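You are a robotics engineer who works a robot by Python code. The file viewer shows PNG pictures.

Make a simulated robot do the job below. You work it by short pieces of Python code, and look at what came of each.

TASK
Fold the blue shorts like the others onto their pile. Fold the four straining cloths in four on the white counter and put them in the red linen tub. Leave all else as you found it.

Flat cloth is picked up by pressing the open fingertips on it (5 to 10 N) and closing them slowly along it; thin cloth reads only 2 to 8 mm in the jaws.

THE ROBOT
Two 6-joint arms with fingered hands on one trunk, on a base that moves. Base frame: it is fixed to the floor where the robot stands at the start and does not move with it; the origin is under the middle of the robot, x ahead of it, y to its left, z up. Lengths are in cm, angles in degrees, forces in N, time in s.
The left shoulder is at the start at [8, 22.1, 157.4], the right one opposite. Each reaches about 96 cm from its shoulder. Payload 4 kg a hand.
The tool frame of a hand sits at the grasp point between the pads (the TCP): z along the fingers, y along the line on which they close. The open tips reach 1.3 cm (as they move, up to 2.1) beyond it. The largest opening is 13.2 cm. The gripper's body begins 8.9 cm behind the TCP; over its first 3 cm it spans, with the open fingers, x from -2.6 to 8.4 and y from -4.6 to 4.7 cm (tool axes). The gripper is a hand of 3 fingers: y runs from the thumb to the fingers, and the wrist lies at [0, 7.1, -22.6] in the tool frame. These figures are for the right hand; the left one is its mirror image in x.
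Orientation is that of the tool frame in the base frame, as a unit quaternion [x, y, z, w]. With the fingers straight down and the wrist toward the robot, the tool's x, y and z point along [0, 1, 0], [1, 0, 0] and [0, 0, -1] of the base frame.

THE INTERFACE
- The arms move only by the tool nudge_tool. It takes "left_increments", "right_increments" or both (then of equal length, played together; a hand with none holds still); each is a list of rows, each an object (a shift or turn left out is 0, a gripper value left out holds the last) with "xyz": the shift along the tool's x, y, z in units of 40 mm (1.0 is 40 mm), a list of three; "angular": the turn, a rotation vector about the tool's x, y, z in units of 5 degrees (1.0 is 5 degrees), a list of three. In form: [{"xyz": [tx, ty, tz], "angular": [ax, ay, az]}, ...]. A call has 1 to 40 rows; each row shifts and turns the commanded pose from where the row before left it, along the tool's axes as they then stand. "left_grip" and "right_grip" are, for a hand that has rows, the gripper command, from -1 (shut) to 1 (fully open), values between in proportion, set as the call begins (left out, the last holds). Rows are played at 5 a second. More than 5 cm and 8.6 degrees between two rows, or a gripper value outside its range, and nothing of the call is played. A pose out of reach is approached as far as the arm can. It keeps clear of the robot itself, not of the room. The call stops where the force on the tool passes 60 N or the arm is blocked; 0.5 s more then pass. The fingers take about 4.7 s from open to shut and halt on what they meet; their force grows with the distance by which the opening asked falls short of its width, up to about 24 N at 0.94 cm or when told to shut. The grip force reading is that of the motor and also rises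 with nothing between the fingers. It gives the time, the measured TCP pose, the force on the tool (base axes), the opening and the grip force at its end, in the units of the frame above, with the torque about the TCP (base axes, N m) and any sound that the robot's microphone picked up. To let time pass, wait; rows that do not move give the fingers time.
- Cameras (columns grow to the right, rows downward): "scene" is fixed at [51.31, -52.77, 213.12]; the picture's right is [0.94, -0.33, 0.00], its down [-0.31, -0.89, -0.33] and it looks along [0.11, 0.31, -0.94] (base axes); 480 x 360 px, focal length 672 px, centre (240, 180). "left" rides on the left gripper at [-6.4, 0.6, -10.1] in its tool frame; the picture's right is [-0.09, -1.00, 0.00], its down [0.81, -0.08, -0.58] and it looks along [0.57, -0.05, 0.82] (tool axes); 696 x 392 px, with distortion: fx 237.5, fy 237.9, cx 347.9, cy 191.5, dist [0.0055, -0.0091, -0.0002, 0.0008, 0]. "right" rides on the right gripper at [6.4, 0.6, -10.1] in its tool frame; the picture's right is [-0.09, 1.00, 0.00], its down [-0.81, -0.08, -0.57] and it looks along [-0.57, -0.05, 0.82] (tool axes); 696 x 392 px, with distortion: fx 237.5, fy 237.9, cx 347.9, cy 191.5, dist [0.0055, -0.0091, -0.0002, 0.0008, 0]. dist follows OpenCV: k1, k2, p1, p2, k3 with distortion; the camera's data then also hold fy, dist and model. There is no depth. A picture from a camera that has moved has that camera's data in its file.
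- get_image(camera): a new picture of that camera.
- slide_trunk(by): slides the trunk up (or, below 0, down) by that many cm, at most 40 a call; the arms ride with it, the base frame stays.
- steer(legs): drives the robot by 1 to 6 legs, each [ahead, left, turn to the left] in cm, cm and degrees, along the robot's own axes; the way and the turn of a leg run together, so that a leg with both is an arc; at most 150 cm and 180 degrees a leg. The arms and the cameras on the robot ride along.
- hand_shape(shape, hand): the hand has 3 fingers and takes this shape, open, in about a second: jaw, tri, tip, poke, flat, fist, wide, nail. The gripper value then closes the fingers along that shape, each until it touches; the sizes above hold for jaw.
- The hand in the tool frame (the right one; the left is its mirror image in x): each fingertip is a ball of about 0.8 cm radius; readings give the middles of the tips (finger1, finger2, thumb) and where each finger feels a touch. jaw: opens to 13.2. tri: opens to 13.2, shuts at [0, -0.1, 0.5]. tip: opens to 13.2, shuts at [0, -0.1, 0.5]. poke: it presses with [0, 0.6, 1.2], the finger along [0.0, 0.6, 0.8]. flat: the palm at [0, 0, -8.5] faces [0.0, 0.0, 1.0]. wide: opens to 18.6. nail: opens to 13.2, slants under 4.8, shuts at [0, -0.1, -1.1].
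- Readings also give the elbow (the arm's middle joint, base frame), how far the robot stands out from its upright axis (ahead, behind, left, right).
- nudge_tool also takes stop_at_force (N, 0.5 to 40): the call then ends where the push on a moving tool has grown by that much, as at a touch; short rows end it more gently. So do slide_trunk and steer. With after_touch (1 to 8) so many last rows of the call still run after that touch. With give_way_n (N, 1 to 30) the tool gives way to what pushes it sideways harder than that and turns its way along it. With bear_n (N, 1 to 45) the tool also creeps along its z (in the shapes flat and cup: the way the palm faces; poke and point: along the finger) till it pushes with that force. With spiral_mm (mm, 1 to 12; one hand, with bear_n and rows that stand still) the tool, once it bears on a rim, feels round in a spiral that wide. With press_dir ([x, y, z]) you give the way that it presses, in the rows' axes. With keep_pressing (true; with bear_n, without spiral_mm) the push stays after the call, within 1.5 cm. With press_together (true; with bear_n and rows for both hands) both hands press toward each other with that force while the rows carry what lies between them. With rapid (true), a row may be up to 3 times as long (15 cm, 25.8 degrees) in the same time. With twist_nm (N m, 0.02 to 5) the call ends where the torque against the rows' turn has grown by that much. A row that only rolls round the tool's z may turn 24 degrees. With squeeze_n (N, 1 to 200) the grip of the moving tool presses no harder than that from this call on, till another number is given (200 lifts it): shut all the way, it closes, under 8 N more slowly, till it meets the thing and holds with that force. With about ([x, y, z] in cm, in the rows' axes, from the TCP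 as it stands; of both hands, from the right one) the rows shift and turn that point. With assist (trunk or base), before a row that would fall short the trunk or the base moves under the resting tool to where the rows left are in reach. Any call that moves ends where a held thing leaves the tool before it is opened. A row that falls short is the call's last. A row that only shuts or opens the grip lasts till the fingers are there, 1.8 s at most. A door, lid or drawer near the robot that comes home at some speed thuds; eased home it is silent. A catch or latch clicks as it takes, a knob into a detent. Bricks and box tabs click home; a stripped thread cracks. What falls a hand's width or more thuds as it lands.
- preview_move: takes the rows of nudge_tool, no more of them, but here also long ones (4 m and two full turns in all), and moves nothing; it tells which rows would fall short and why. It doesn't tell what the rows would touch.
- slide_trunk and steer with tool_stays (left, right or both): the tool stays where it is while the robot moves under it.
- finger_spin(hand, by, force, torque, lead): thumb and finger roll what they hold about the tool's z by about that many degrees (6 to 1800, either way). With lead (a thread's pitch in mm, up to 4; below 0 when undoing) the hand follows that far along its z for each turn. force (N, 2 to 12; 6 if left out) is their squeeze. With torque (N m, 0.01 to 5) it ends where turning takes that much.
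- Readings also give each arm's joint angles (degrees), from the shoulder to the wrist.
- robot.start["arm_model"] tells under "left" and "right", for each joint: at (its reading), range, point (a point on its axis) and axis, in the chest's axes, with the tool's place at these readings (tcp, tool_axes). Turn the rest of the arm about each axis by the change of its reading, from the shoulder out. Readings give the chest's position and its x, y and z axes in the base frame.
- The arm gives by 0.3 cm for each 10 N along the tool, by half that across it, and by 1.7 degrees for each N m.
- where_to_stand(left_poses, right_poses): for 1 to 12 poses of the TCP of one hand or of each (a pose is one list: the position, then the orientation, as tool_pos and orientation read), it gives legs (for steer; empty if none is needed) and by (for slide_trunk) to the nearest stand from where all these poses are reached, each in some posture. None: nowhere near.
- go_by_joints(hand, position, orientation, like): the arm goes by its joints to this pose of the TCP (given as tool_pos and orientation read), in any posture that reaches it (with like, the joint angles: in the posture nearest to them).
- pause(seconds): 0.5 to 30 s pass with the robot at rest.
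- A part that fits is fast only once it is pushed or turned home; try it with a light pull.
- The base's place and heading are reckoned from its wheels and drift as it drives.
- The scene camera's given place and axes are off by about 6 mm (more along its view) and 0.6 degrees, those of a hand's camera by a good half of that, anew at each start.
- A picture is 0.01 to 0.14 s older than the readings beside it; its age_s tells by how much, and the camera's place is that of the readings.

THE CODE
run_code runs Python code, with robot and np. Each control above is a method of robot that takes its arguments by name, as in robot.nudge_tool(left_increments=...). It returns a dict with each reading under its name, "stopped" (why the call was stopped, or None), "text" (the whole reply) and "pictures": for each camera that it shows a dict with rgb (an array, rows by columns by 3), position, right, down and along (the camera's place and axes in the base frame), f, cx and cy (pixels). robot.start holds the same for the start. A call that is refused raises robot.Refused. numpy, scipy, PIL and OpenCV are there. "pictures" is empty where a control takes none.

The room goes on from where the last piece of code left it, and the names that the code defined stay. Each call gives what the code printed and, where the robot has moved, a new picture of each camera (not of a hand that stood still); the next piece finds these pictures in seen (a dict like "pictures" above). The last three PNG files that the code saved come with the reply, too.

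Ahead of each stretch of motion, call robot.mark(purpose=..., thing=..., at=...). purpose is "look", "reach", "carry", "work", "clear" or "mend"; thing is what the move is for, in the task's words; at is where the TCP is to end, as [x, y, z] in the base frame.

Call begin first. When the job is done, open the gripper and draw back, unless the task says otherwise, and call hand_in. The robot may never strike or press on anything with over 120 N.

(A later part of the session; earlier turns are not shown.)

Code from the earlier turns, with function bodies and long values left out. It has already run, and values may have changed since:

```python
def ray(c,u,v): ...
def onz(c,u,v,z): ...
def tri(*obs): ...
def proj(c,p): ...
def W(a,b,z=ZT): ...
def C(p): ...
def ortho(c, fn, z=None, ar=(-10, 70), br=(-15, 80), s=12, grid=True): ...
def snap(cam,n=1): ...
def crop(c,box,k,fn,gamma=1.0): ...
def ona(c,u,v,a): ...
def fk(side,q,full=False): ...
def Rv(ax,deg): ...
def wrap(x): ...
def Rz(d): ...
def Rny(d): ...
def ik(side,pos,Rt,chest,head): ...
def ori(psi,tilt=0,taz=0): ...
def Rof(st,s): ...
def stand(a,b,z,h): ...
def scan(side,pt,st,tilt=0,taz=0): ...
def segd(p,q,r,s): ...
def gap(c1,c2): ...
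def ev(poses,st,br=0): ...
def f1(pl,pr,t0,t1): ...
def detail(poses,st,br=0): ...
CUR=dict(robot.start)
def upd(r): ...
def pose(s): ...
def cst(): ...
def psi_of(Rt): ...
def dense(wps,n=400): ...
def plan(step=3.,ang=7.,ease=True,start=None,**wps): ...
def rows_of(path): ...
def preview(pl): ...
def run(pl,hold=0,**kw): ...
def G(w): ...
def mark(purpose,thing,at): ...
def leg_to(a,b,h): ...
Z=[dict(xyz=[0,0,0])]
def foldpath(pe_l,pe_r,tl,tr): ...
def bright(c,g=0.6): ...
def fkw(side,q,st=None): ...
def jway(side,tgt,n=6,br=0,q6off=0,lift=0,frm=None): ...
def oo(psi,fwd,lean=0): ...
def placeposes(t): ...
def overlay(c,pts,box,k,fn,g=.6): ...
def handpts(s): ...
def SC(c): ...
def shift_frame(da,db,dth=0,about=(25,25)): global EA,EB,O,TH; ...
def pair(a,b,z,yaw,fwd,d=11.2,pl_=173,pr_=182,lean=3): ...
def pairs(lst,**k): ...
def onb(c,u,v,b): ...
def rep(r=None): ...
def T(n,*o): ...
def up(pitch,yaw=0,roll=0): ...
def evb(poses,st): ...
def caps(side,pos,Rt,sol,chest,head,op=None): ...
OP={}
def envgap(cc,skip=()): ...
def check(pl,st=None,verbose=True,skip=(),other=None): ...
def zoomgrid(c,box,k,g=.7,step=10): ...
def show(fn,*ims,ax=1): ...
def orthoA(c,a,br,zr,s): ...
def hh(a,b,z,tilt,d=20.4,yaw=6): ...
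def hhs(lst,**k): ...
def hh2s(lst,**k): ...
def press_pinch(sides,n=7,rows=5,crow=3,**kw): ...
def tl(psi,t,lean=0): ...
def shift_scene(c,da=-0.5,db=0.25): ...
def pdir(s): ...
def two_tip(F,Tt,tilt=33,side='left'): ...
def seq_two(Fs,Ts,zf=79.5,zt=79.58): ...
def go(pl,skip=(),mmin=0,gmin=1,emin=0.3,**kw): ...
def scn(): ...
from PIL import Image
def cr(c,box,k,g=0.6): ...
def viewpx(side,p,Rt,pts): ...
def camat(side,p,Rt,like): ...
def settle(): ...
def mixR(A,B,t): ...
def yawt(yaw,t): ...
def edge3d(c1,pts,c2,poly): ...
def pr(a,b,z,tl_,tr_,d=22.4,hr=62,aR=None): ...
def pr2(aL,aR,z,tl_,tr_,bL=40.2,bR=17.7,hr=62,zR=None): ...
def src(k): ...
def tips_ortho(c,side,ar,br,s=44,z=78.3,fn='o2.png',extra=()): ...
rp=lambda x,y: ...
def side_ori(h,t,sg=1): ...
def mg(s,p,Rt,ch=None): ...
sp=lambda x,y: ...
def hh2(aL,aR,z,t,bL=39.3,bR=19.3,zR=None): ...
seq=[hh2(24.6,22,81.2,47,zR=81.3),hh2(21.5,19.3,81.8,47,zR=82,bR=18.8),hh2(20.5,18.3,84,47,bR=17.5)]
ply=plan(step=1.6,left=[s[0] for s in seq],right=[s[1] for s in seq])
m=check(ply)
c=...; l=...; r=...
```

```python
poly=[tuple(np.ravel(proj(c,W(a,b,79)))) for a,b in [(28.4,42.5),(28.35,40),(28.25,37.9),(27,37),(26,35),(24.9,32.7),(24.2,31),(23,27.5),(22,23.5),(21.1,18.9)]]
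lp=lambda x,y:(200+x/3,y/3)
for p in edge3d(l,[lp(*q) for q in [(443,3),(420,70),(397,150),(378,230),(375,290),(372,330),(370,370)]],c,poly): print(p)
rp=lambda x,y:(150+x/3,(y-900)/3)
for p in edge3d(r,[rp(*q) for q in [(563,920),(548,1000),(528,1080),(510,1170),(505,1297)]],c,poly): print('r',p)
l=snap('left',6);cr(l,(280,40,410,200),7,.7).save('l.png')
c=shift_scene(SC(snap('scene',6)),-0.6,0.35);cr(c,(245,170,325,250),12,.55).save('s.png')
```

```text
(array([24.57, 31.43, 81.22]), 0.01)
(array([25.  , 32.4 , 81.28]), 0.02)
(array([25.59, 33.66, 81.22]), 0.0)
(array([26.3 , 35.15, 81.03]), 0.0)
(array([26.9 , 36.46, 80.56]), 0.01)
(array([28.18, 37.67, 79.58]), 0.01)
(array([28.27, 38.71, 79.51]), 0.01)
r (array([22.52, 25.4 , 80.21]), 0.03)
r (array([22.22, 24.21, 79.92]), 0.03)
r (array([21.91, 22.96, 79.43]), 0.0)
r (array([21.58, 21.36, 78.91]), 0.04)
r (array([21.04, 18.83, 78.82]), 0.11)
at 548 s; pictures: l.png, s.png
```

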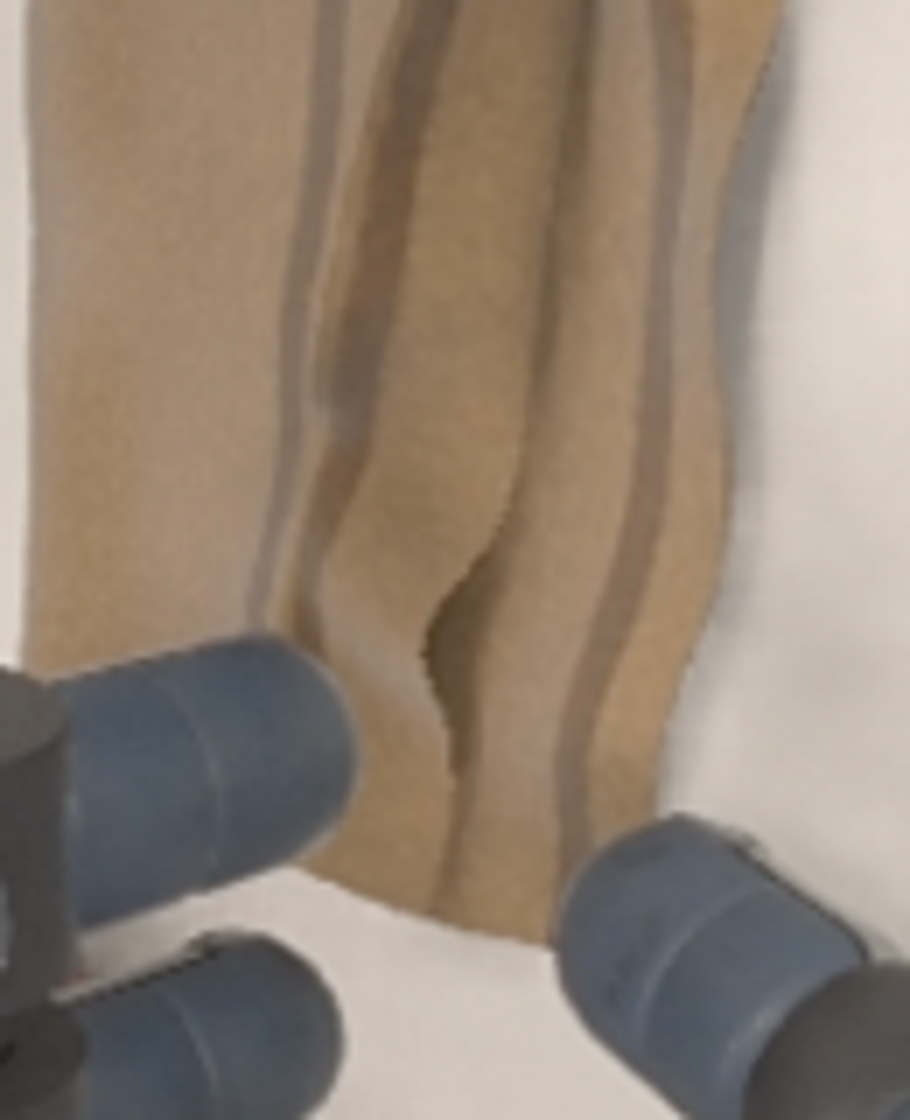

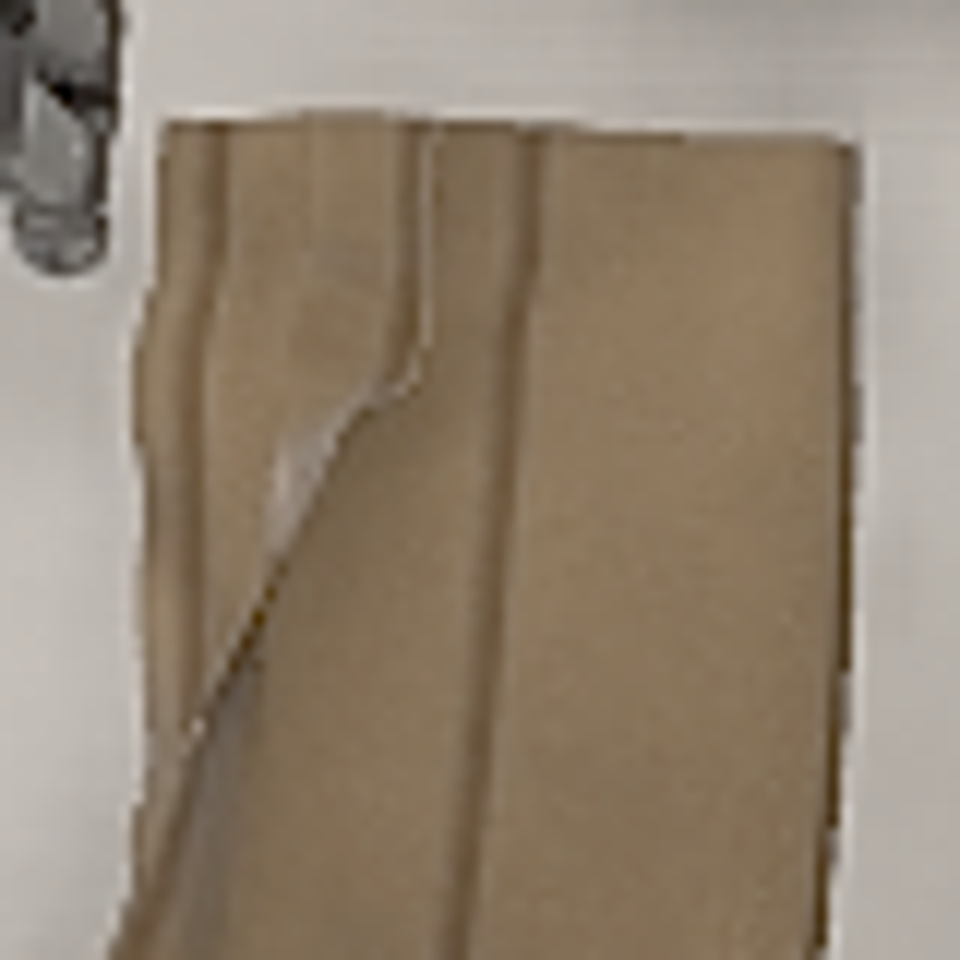

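```python
def anchor_pose(Tt,w,psi,dz=.4):
    lam=np.degrees(np.arcsin(dz/(w+1.7)));Rt=ori(psi,lam,psi)
    return Tt-Rt@np.array([0,-(w/2+.85),.42]),Rt
TH0=W(29.3,31.8,79.45)
Pa,Ra=anchor_pose(TH0,1.0,120);print(C(Pa))
RLb=pose('left')[1];OP['left']=1.0
ply=plan(left=[(W(22.5,38.5,87),mixR(RLb,Ra,.25)),(W(26.5,35,87.5),mixR(RLb,Ra,.62)),(Pa+[0,0,3.3],Ra)])
mark('mend','brown straining cloth hem',Pa)
if go(ply,mmin=2,left_grip=G(1.0)):
    r=snap('right',3); l=snap('left',3)
    tips_ortho(l,'left',(18,38),(26,46),z=79)
    cr(l,(150,20,550,320),3,.7).save('l.png')
    cr(r,(200,0,480,160),4,.55).save('r.png')
```

```text
[28.66 32.9  80.07]
rows 20 margin {'left': (11.3, 5, 'j5')} jump {'left': 7} gap (6.5, 1) unreach [] 
   env {'left': (3.6, 'table', 9, 20)} qend {'left': [-23, 27, 0, 73, 19, -75, 142]}
l C [28.68 32.87 83.32] psi 120 z [-0.08  0.13 -0.99] F [-0.7  0.6  0. ] w 0.9 gf 0.1 q [-22.7, 26.0, 0.0, 75.1, 19.0, -75.9, 142.6]
r C [18.29 17.44 83.94] psi -0 z [ 0.73  0.1  -0.68] F [-0.2  0.2 -1.7] w 1.4 gf 0.1 q [-4.4, -11.9, 0.0, 118.3, 4.0, -99.0, 1.1]
t 552.3 chest [-30.92  35.   136.02] head 0.1
[29.   34.64 82.87]
[26.9  33.44 83.02]
[29.41 31.7  82.77]
at 552 s; pictures: scene, left, o2.png, l.png, r.png
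```

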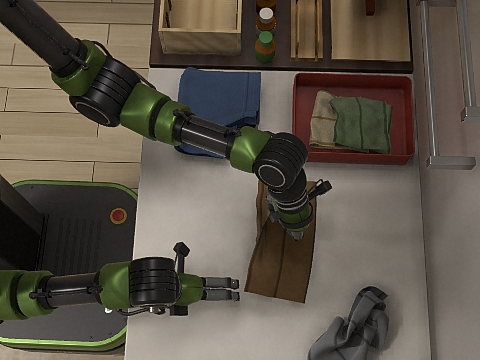

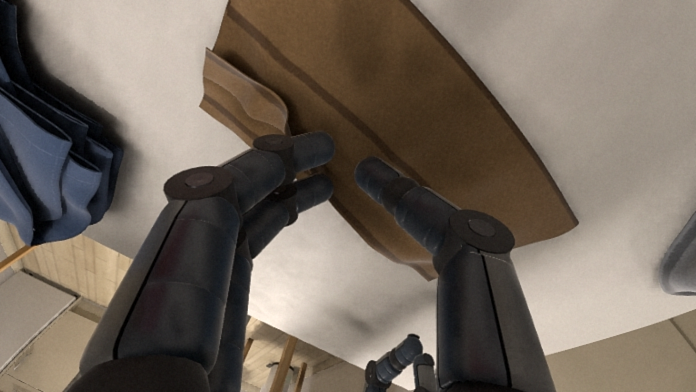

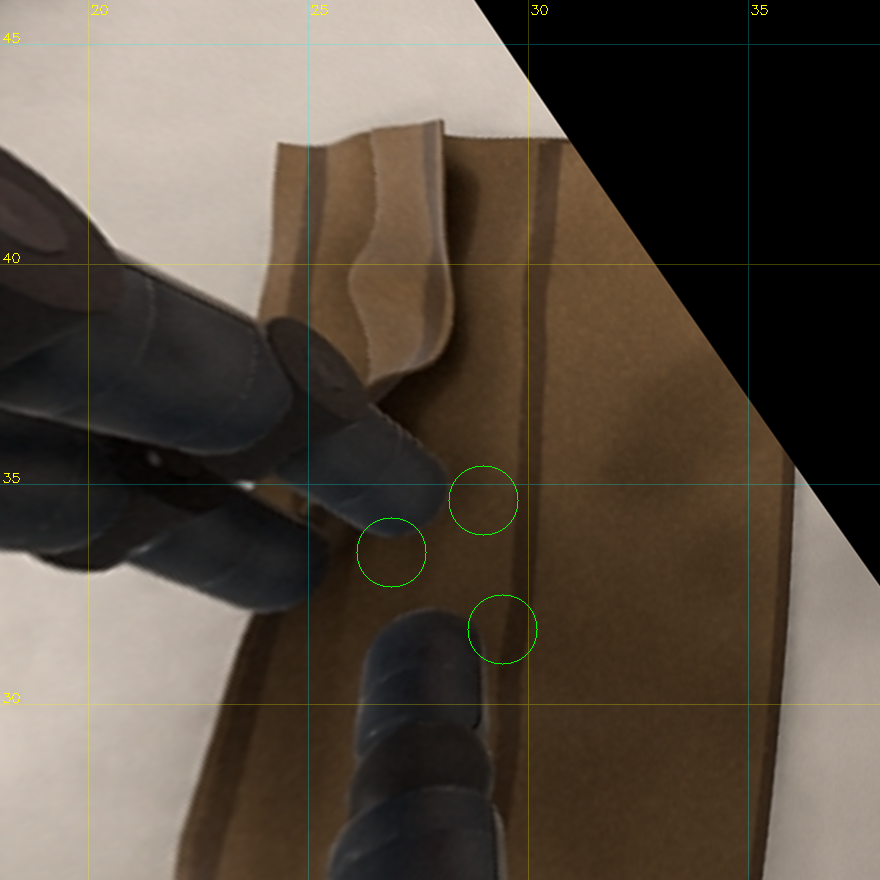

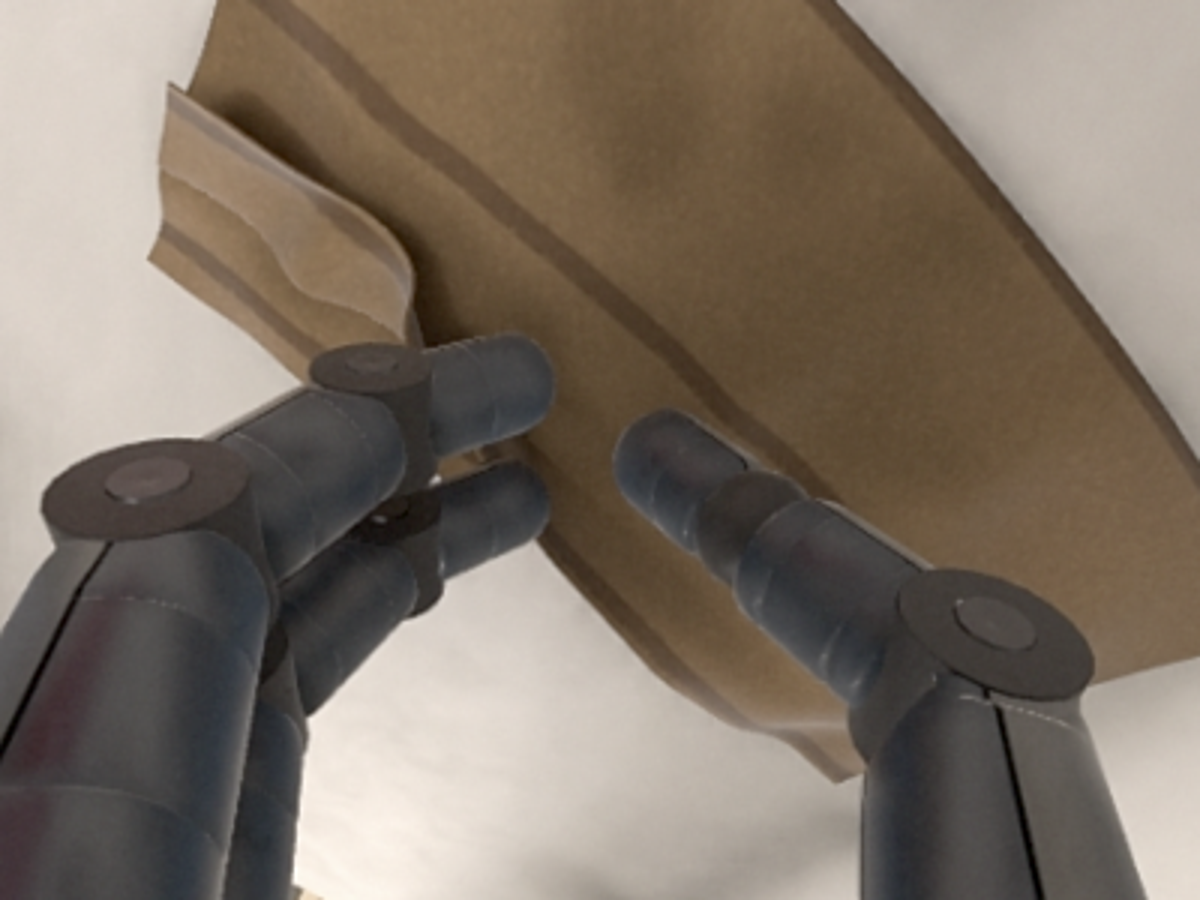

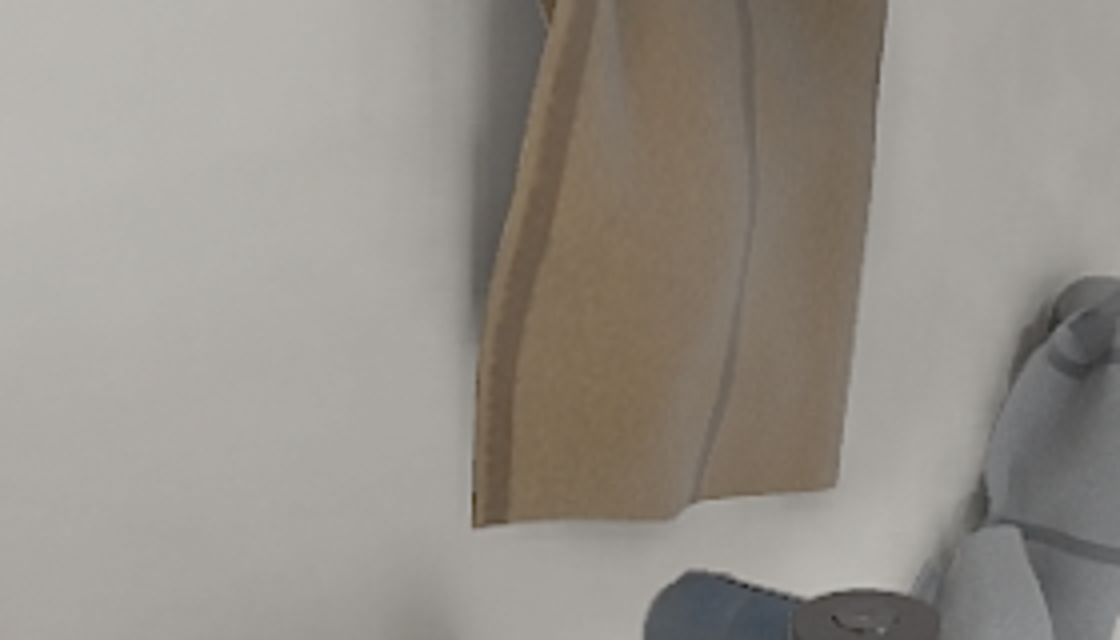

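```python
TH0=W(30.6,31.6,79.45);PS=128
Pa,Ra=anchor_pose(TH0,1.0,PS)
ply=plan(step=1.3,left=[(Pa+[0,0,1.8],Ra),(Pa+[0,0,.15],Ra)])
ws=np.linspace(1.0,8.6,15)
seqp=[anchor_pose(TH0,w,PS) for w in ws]
OP['left']=8.6;check({'left':seqp},skip=('table',));OP['left']=1
if go(ply,skip=('table',),mmin=2):
    pd=pdir('left')
    r0=upd(robot.nudge_tool(left_increments=Z*3,bear_n=3,press_dir=pd));rep(r0);print(CUR['left_touch'])
    r0=upd(robot.nudge_tool(left_increments=rows_of(seqp),bear_n=3,press_dir=pd,left_grip=G(8.6)));rep(r0);print(CUR['left_touch'])
    OP['left']=8.6
    l=snap('left',3);c=scn()
    tips_ortho(l,'left',(18,38),(26,46),z=79)
    cr(l,(100,20,550,320),3,.7).save('l.png')
    ortho(c,'o.png',z=79,ar=(14,44),br=(12,48),s=28)
```

```text
rows 14 margin {'left': (24.3, 1, 'j6')} jump {'left': 2} gap (12.4, 0) unreach [] 
   env {'left': (3.6, 'pile', 6, 14)} qend {'left': [-20, 19, 0, 80, 21, -66, 145]}
rows 5 margin {'left': (23.0, 3, 'j6')} jump {'left': 3} gap (12.3, 0) unreach [] 
   env {'left': (9.2, 'pile', 6, 4)} qend {'left': [-23, 28, 0, 66, 16, -67, 148]}
l C [29.88 32.67 80.27] psi 128 z [-0.08  0.12 -0.99] F [-0.5  0.3 -0.1] w 0.9 gf 0.1 q [-23.0, 27.0, 0.0, 68.3, 15.5, -67.5, 148.7]
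r C [18.29 17.44 83.95] psi -0 z [ 0.73  0.1  -0.68] F [-0.1 -0.  -2. ] w 1.4 gf 0.1 q [-4.4, -12.0, 0.0, 118.3, 4.0, -99.0, 1.1]
t 553.7 chest [-30.91  34.99 136.02] head 0.1
l C [29.84 32.66 79.89] psi 128 z [-0.08  0.12 -0.99] F [-0.4 -0.3 -0.3] w 0.9 gf 0.1 q [-23.0, 27.0, 0.0, 67.7, 15.6, -66.9, 148.5]
r C [18.29 17.44 83.94] psi -0 z [ 0.73  0.1  -0.68] F [-0.1  0.4 -1.7] w 1.4 gf 0.1 q [-4.4, -11.9, 0.0, 118.3, 4.0, -99.0, 1.1]
t 554.7 chest [-30.91  34.99 136.02] head 0.1
[None, [1.37, 0.36, 1.21], None]
l C [27.56 35.6  79.58] psi 128 z [-0.01  0.03 -1.  ] F [ 0.1 -0.6  2.2] w 8.62 gf 0.1 q [-19.4, 17.6, 0.0, 80.3, 21.2, -65.7, 144.3]
r C [18.27 17.46 83.96] psi -0 z [ 0.73  0.1  -0.68] F [-0.5  0.  -1.3] w 1.4 gf 0.0 q [-4.4, -11.9, 0.0, 118.2, 4.0, -99.0, 1.1]
t 557.9 chest [-30.99  35.02 136.01] head 0.1
[None, [1.37, 0.36, 1.21], None]
[25.33 40.3  79.24]
[23.49 38.92 79.22]
[30.85 31.46 79.05]
at 558 s; pictures: scene, left, o2.png, l.png, o.png
```

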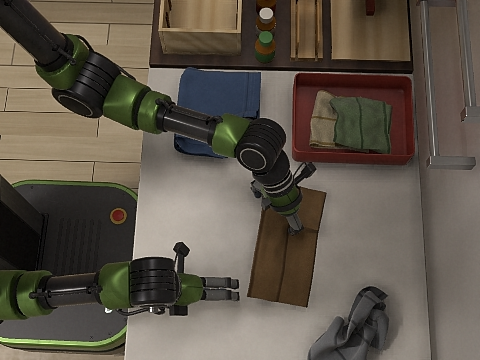

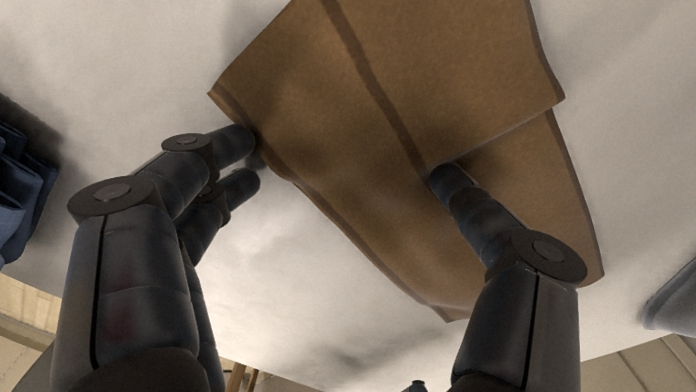

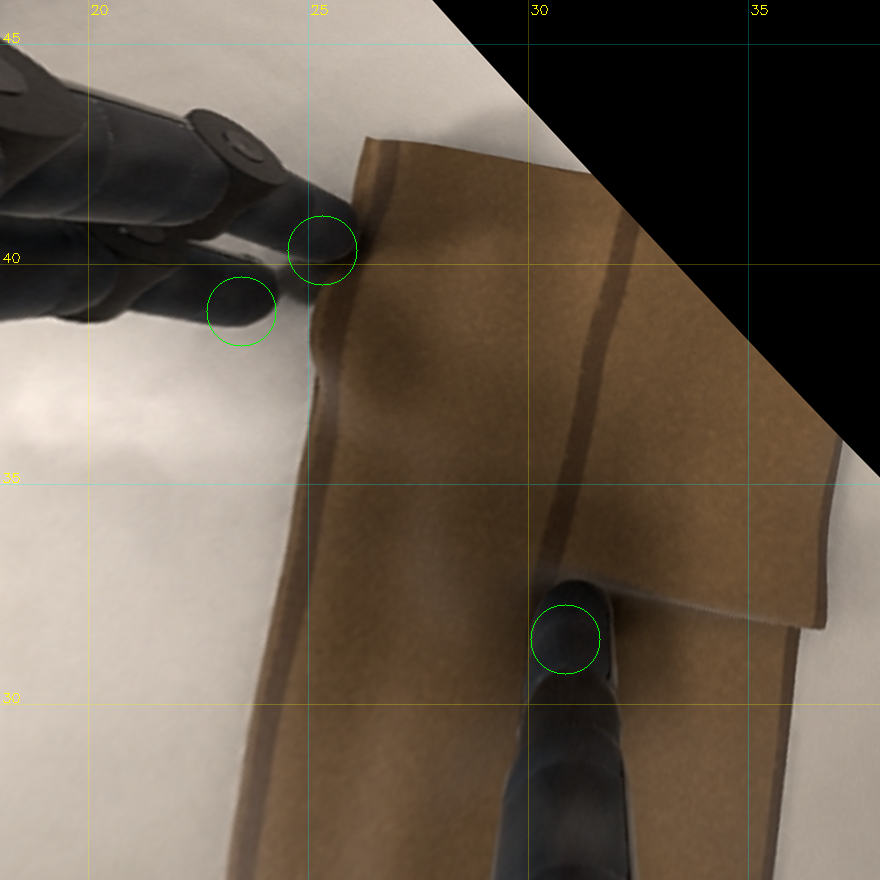

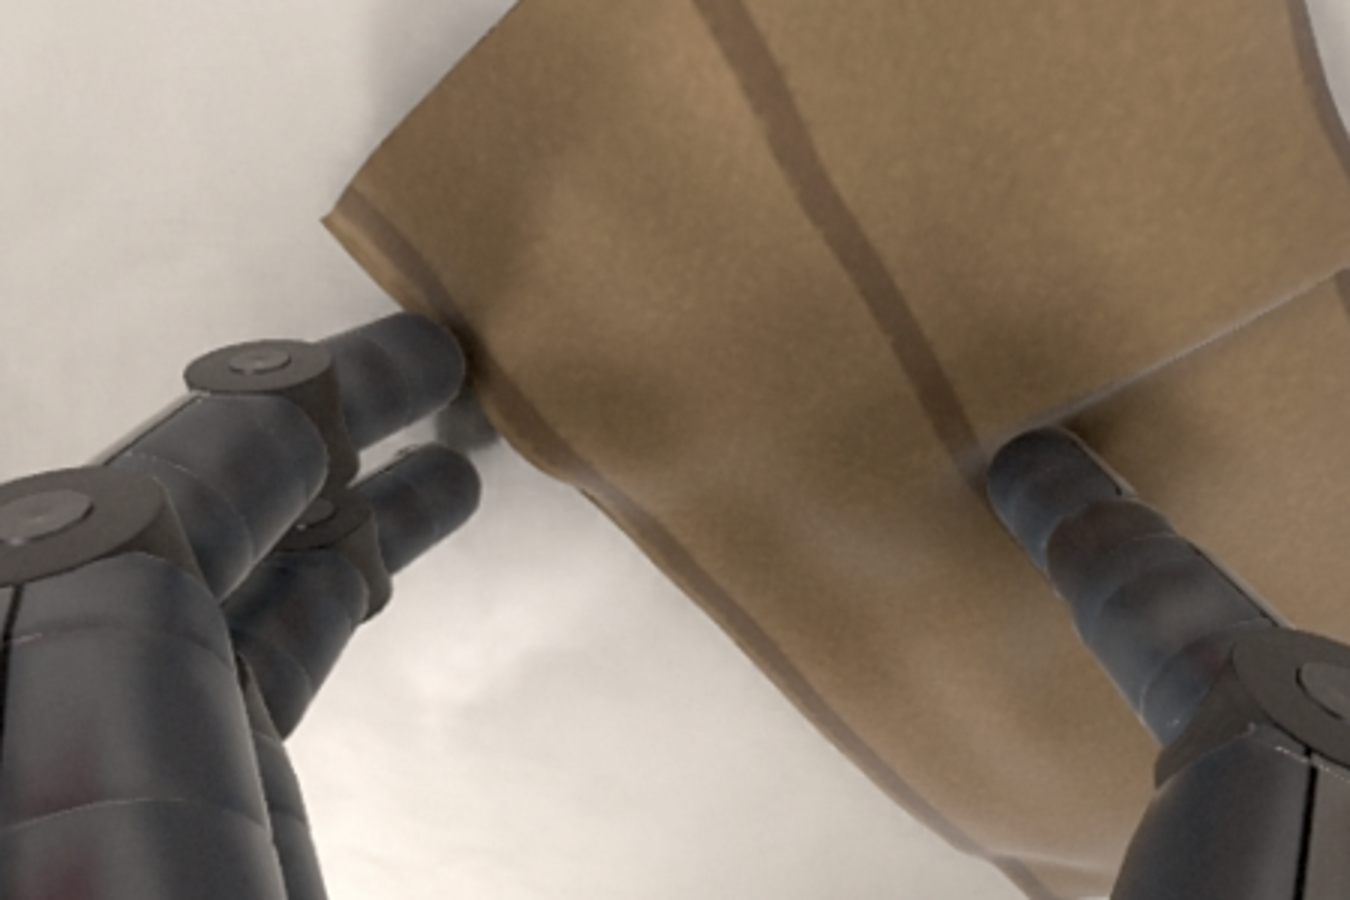

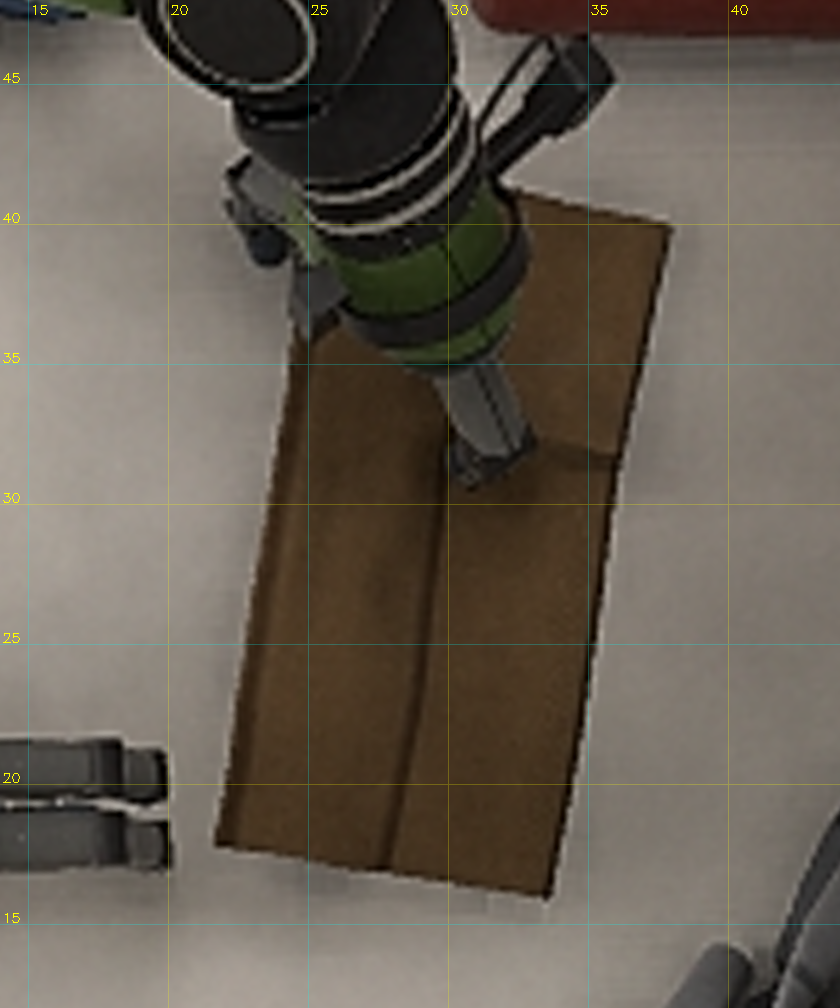

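```python
R80=ori(81)
P,Rn=pose('left')
ply=plan(step=2.2,left=[(P+[0,0,2.2],Rn),(W(28.8,32.5,83.6),ori(105)),(W(30.1,29.6,82.3),R80)])
mark('reach','brown straining cloth',W(30.1,29.6,79.6))
m=check(ply,skip=('table',))
if m[0]>2:
    first={'left':ply['left'][:3]};rest={'left':ply['left'][2:]}
    run(first);OP['left']=4.5
    run(rest,left_grip=G(4.5))
    l=snap('left',3);c=scn()
    tips_ortho(l,'left',(18,42),(14,46),z=78.8,s=30)
    cr(l,(0,0,696,392),2,.7).save('l.png')
    ortho(c,'o.png',z=78.8,ar=(14,44),br=(12,48),s=28)
```

```text
rows 10 margin {'left': (27.4, 1, 'j6')} jump {'left': 6} gap (8.6, 10) unreach [] 
   env {'left': (3.7, 'pile', 6, 1)} qend {'left': [-21, 34, 0, 58, 39, -84, 101]}
l C [27.49 35.6  81.86] psi 127 z [-0.02  0.03 -1.  ] F [-0.5  0.4 -0.3] w 8.54 gf 0.1 q [-19.3, 18.0, 0.0, 83.7, 21.3, -69.9, 144.2]
r C [18.29 17.45 83.95] psi -0 z [ 0.73  0.1  -0.68] F [-0.5 -0.3 -1.5] w 1.4 gf 0.0 q [-4.4, -11.9, 0.0, 118.3, 4.0, -99.0, 1.1]
t 558.9 chest [-30.94  35.01 136.01] head 0.1
l C [30.03 29.62 82.13] psi 81 z [-0.  0. -1.] F [-0.4  0.1 -0.1] w 4.45 gf 0.1 q [-20.6, 32.9, 0.0, 60.5, 39.0, -85.2, 101.4]
r C [18.29 17.45 83.95] psi -0 z [ 0.73  0.1  -0.68] F [-0.5 -0.2 -1.3] w 1.4 gf 0.0 q [-4.4, -12.0, 0.0, 118.3, 4.0, -99.0, 1.1]
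t 561.0 chest [-30.91  35.01 136.02] head 0.1
[31.63 32.39 81.5 ]
[29.42 32.75 81.67]
[29.53 26.43 81.73]
at 561 s; pictures: scene, left, o2.png, l.png, o.png
```

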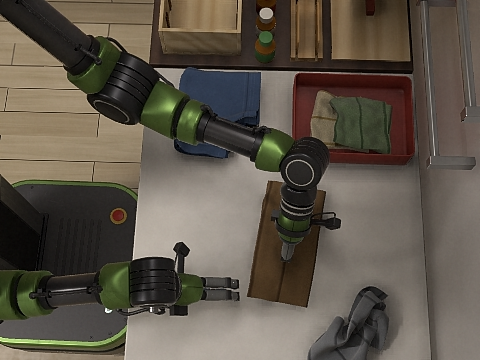

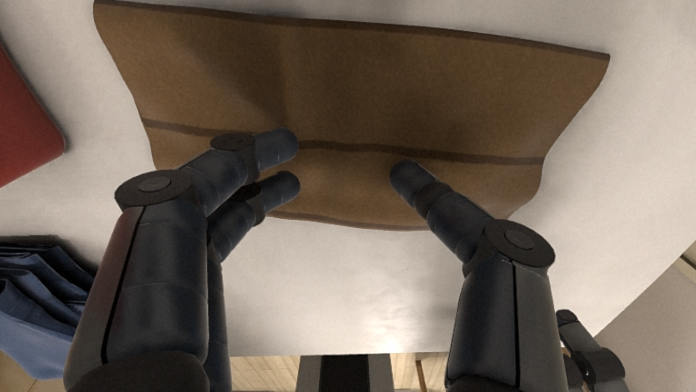

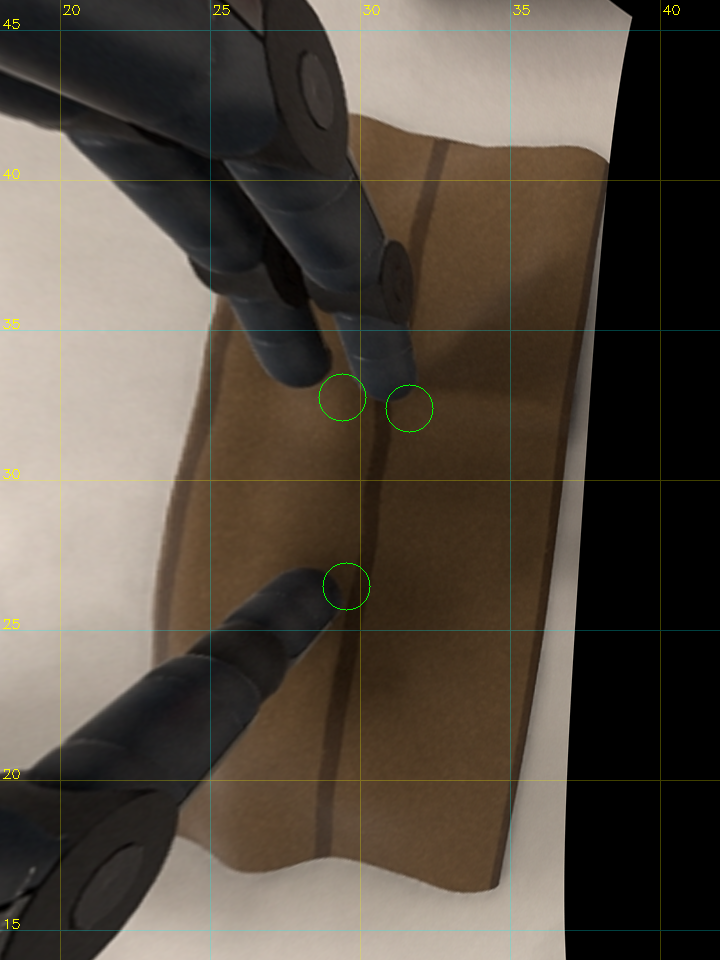

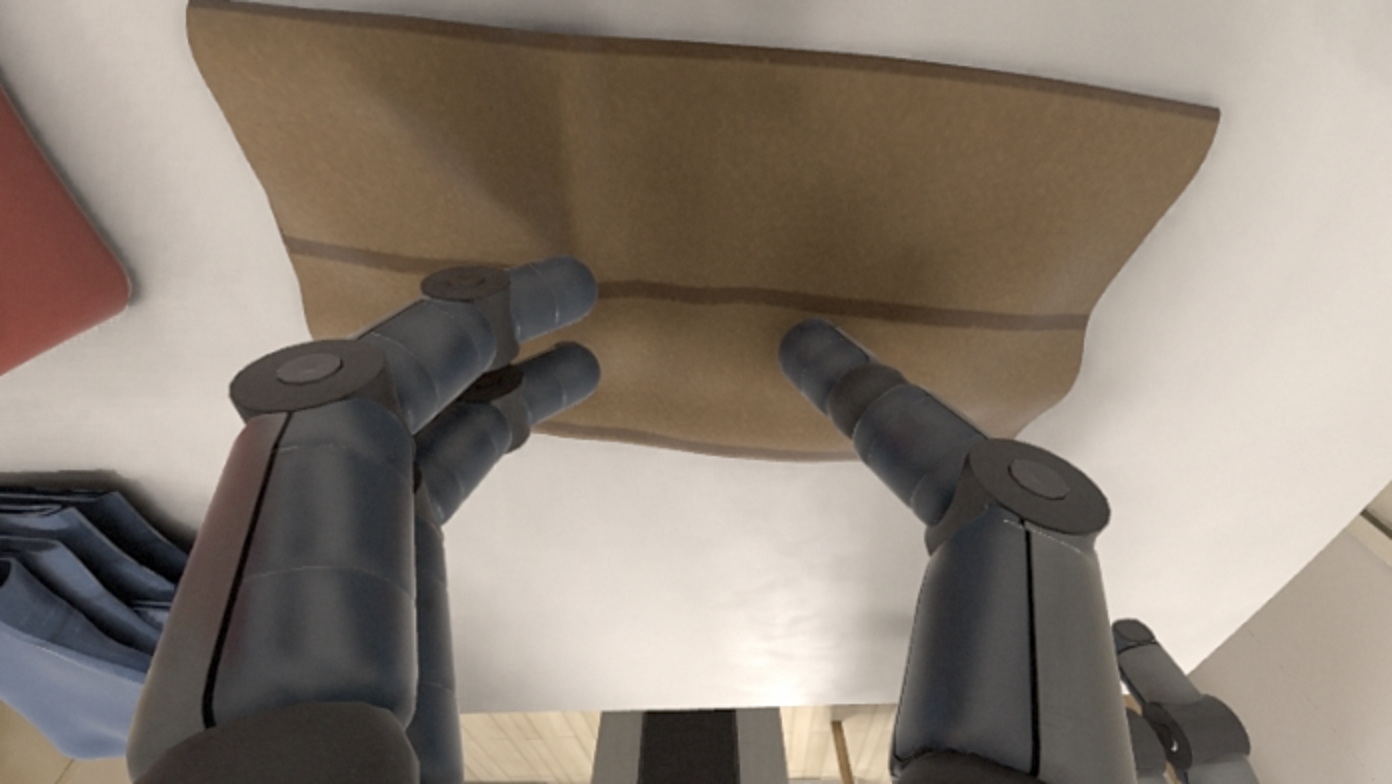

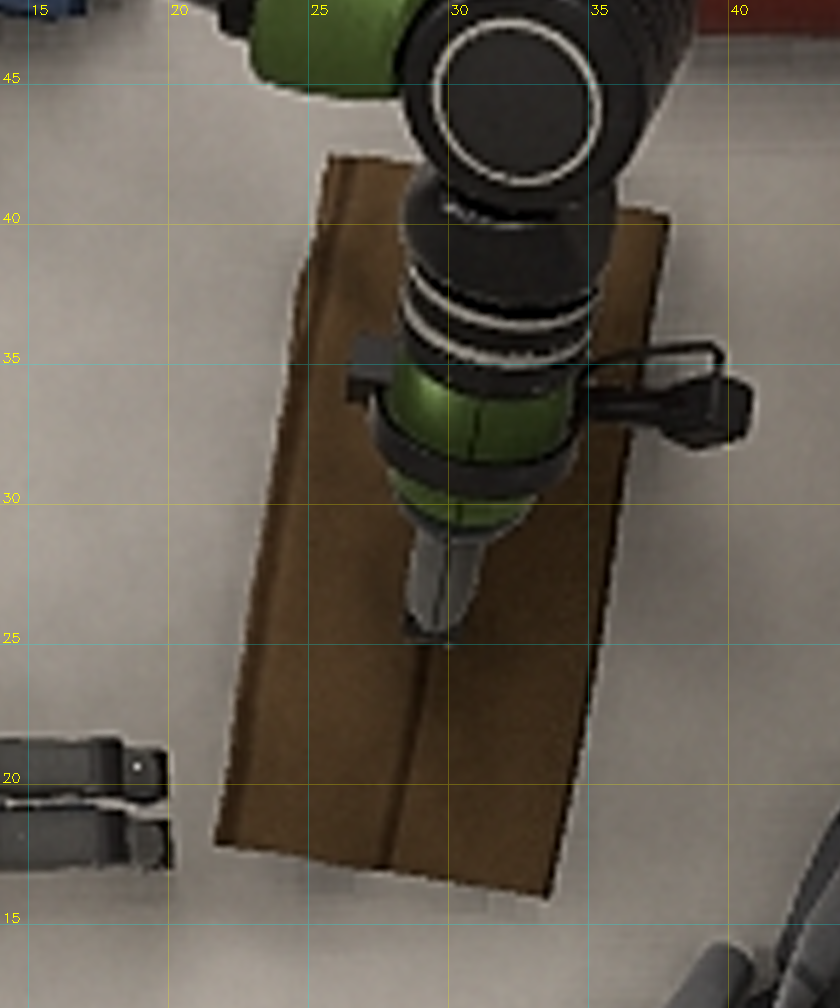

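```python
mark('work','brown straining cloth',W(30.3,29.45,92))
go(plan(step=1.3,left=[(W(30.3,29.45,80.0),R80)]),skip=('table',))
press_pinch(['left'],n=7,rows=4,crow=3,squeeze_n=14)
OP['left']=0.5
go(plan(step=2,left=[(W(30.3,29.45,86),R80)]),skip=('table',))
print(CUR['left_fingertips'])
r=snap('right',3); l=snap('left',2)
cr(r,(250,0,480,150),5,.55).save('r.png')
cr(l,(150,0,550,300),3,.7).save('l.png')
```

```text
rows 3 margin {'left': (31.7, 1, 'j5')} jump {'left': 2} gap (9.2, 1) unreach [] 
   env {'left': (8.9, 'grey', 3, 3)} qend {'left': [-21, 35, 0, 53, 40, -81, 98]}
l C [30.33 29.46 79.98] psi 81 z [-0.  0. -1.] F [-0.5  0.3 -0.1] w 4.45 gf 0.1 q [-20.7, 34.0, 0.0, 55.0, 39.3, -81.8, 98.7]
r C [18.3  17.44 83.94] psi -0 z [ 0.73  0.1  -0.68] F [-0.1 -0.  -1.6] w 1.4 gf 0.0 q [-4.4, -12.0, 0.0, 118.3, 4.0, -99.0, 1.1]
t 562.1 chest [-30.89  34.99 136.02] head 0.1
l C [30.34 29.43 79.5 ] psi 81 z [-0.  0. -1.] F [-2.7  1.2  9.3] w 4.49 gf 0.1 q [-20.7, 34.3, 0.0, 53.6, 39.5, -80.8, 97.8]
r C [18.25 17.46 83.96] psi -0 z [ 0.73  0.1  -0.68] F [-0.1 -0.1 -1.3] w 1.4 gf 0.0 q [-4.4, -11.9, 0.0, 118.1, 4.0, -99.0, 1.1]
t 563.3 chest [-31.05  35.02 136.03] head 0.1
l C [30.41 29.44 79.53] psi 81 z [ 0.  0. -1.] F [-0.2  0.8  6.1] w 0.0 gf 13.7 q [-20.7, 34.2, 0.0, 54.0, 39.4, -80.8, 97.9]
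r C [18.27 17.45 83.98] psi -0 z [ 0.73  0.1  -0.68] F [-0.3 -0.  -1.2] w 1.4 gf 0.0 q [-4.4, -11.9, 0.0, 118.3, 4.0, -99.0, 1.1]
t 566.7 chest [-30.99  35.01 136.02] head 0.1
{'left': [[-1.23, 0.63, 0.63], [1.19, 0.57, 0.5], [-0.05, -0.77, 0.4]]}
rows 5 margin {'left': (26.2, 5, 'j5')} jump {'left': 3} gap (10.0, 1) unreach [] 
   env {'left': (9.1, 'grey', 3, 1)} qend {'left': [-21, 34, 0, 64, 39, -89, 104]}
l C [30.22 29.51 85.63] psi 81 z [-0.  0. -1.] F [-0.3  0.5 -0.7] w 0.0 gf 15.1 q [-20.7, 33.2, 0.0, 65.9, 38.8, -89.5, 104.9]
r C [18.29 17.44 83.96] psi -0 z [ 0.73  0.1  -0.68] F [-0.3 -0.2 -1.1] w 1.4 gf 0.0 q [-4.4, -12.0, 0.0, 118.3, 4.0, -99.1, 1.1]
t 568.2 chest [-30.91  34.99 136.02] head 0.1
[[-1.23, 0.63, 0.63], [1.18, 0.5, 0.51], [-0.05, -0.77, 0.4]]
at 568 s; pictures: scene, left, r.png, l.png
```

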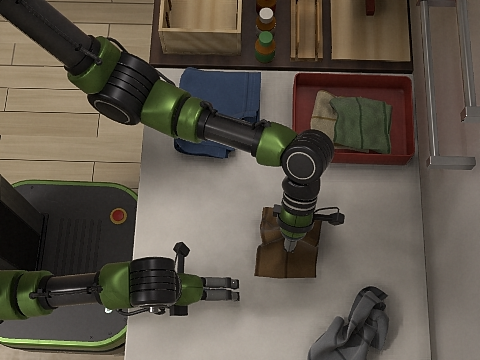

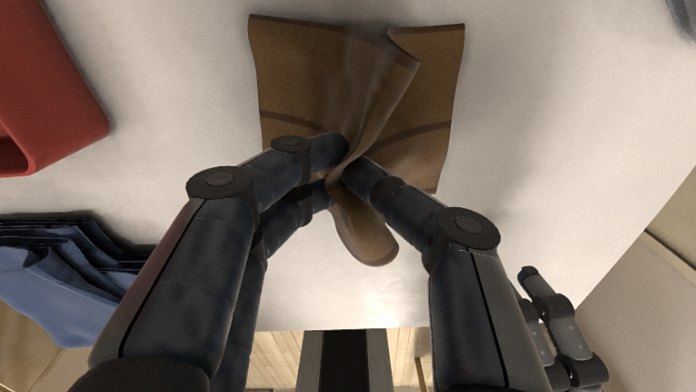

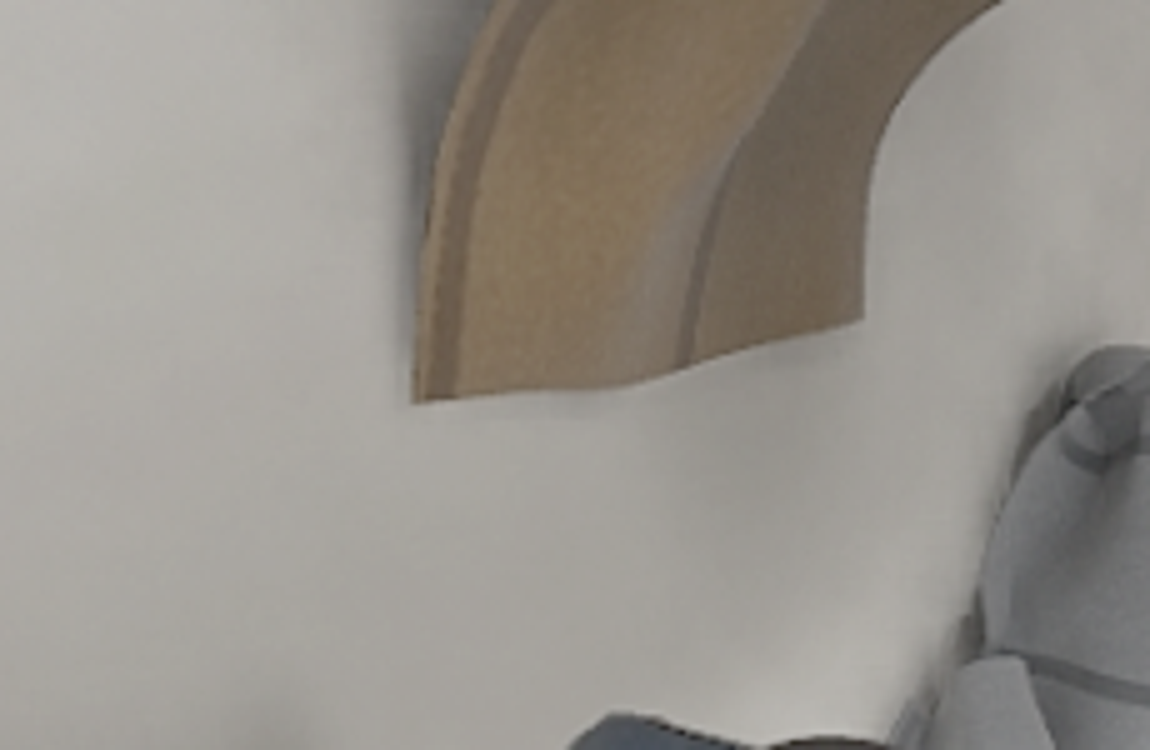

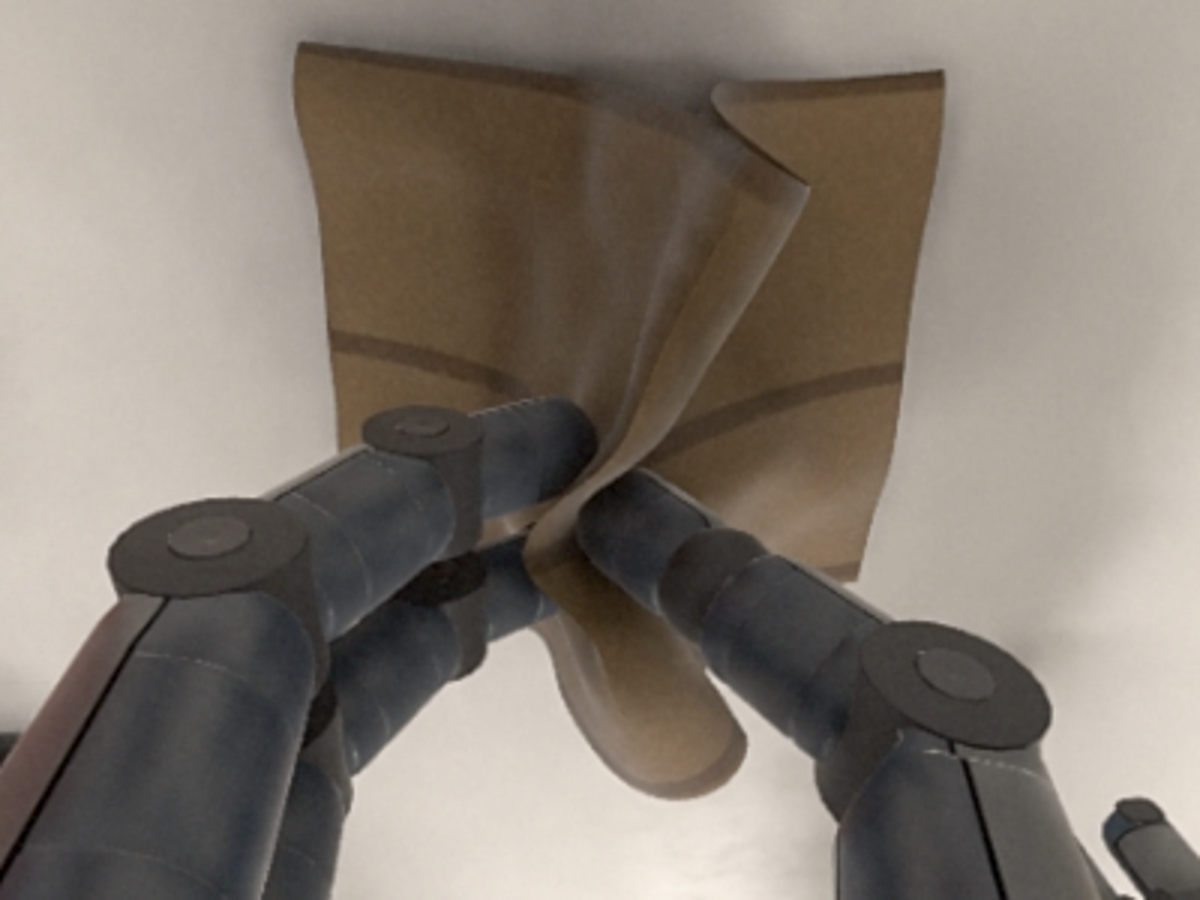

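```python
Rr=pose('right')[1]
ply=plan(step=2.2,left=[(W(30.8,29.6,90),oo(78,4)),(W(33.8,30,92),oo(42,21)),(W(37.3,30,91.6),oo(0,36))],
         right=[(W(20,13,86.5),Rr),(W(24,6,89),oo(0,50)),(W(29,0,90),oo(0,52))])
mark('work','brown straining cloth',W(37.3,30,91.6))
if go(ply,mmin=3,hold=1):
    settle()
    r=snap('right',3); l=snap('left',3);c=scn();rG0=r
    cr(c,(270,180,370,280),9).save('s.png')
    cr(l,(200,0,600,300),3,.7).save('l.png')
    cr(r,(0,0,696,392),2,.55).save('r.png')
```

```text
rows 16 margin {'left': (5.1, 13, 'j5'), 'right': (9.9, 6, 'j5')} jump {'left': 7, 'right': 3} gap (10.7, 0) unreach [] 
   env {'left': (7.0, 'table', 5, 1), 'right': (4.0, 'table', 9, 1)} qend {'left': [-27, 37, 0, 68, 2, -109, 28], 'right': [19, 7, 0, 107, 4, -102, -17]}
l C [37.29 29.98 91.55] psi 0 z [ 0.58  0.   -0.81] F [-1.3  1.3 -0.6] w 0.0 gf 13.8 q [-27.0, 36.4, 0.0, 70.0, 2.0, -110.0, 27.8]
r C [29.05 -0.01 89.92] psi 0 z [ 0.79  0.   -0.62] F [ 0.1 -0.4 -1. ] w 1.4 gf 0.1 q [18.3, 6.4, 0.0, 107.5, 3.9, -102.5, -17.6]
t 572.2 chest [-30.85  34.93 136.02] head 0.1
at 572 s; pictures: scene, right, left, s.png, l.png, r.png
```

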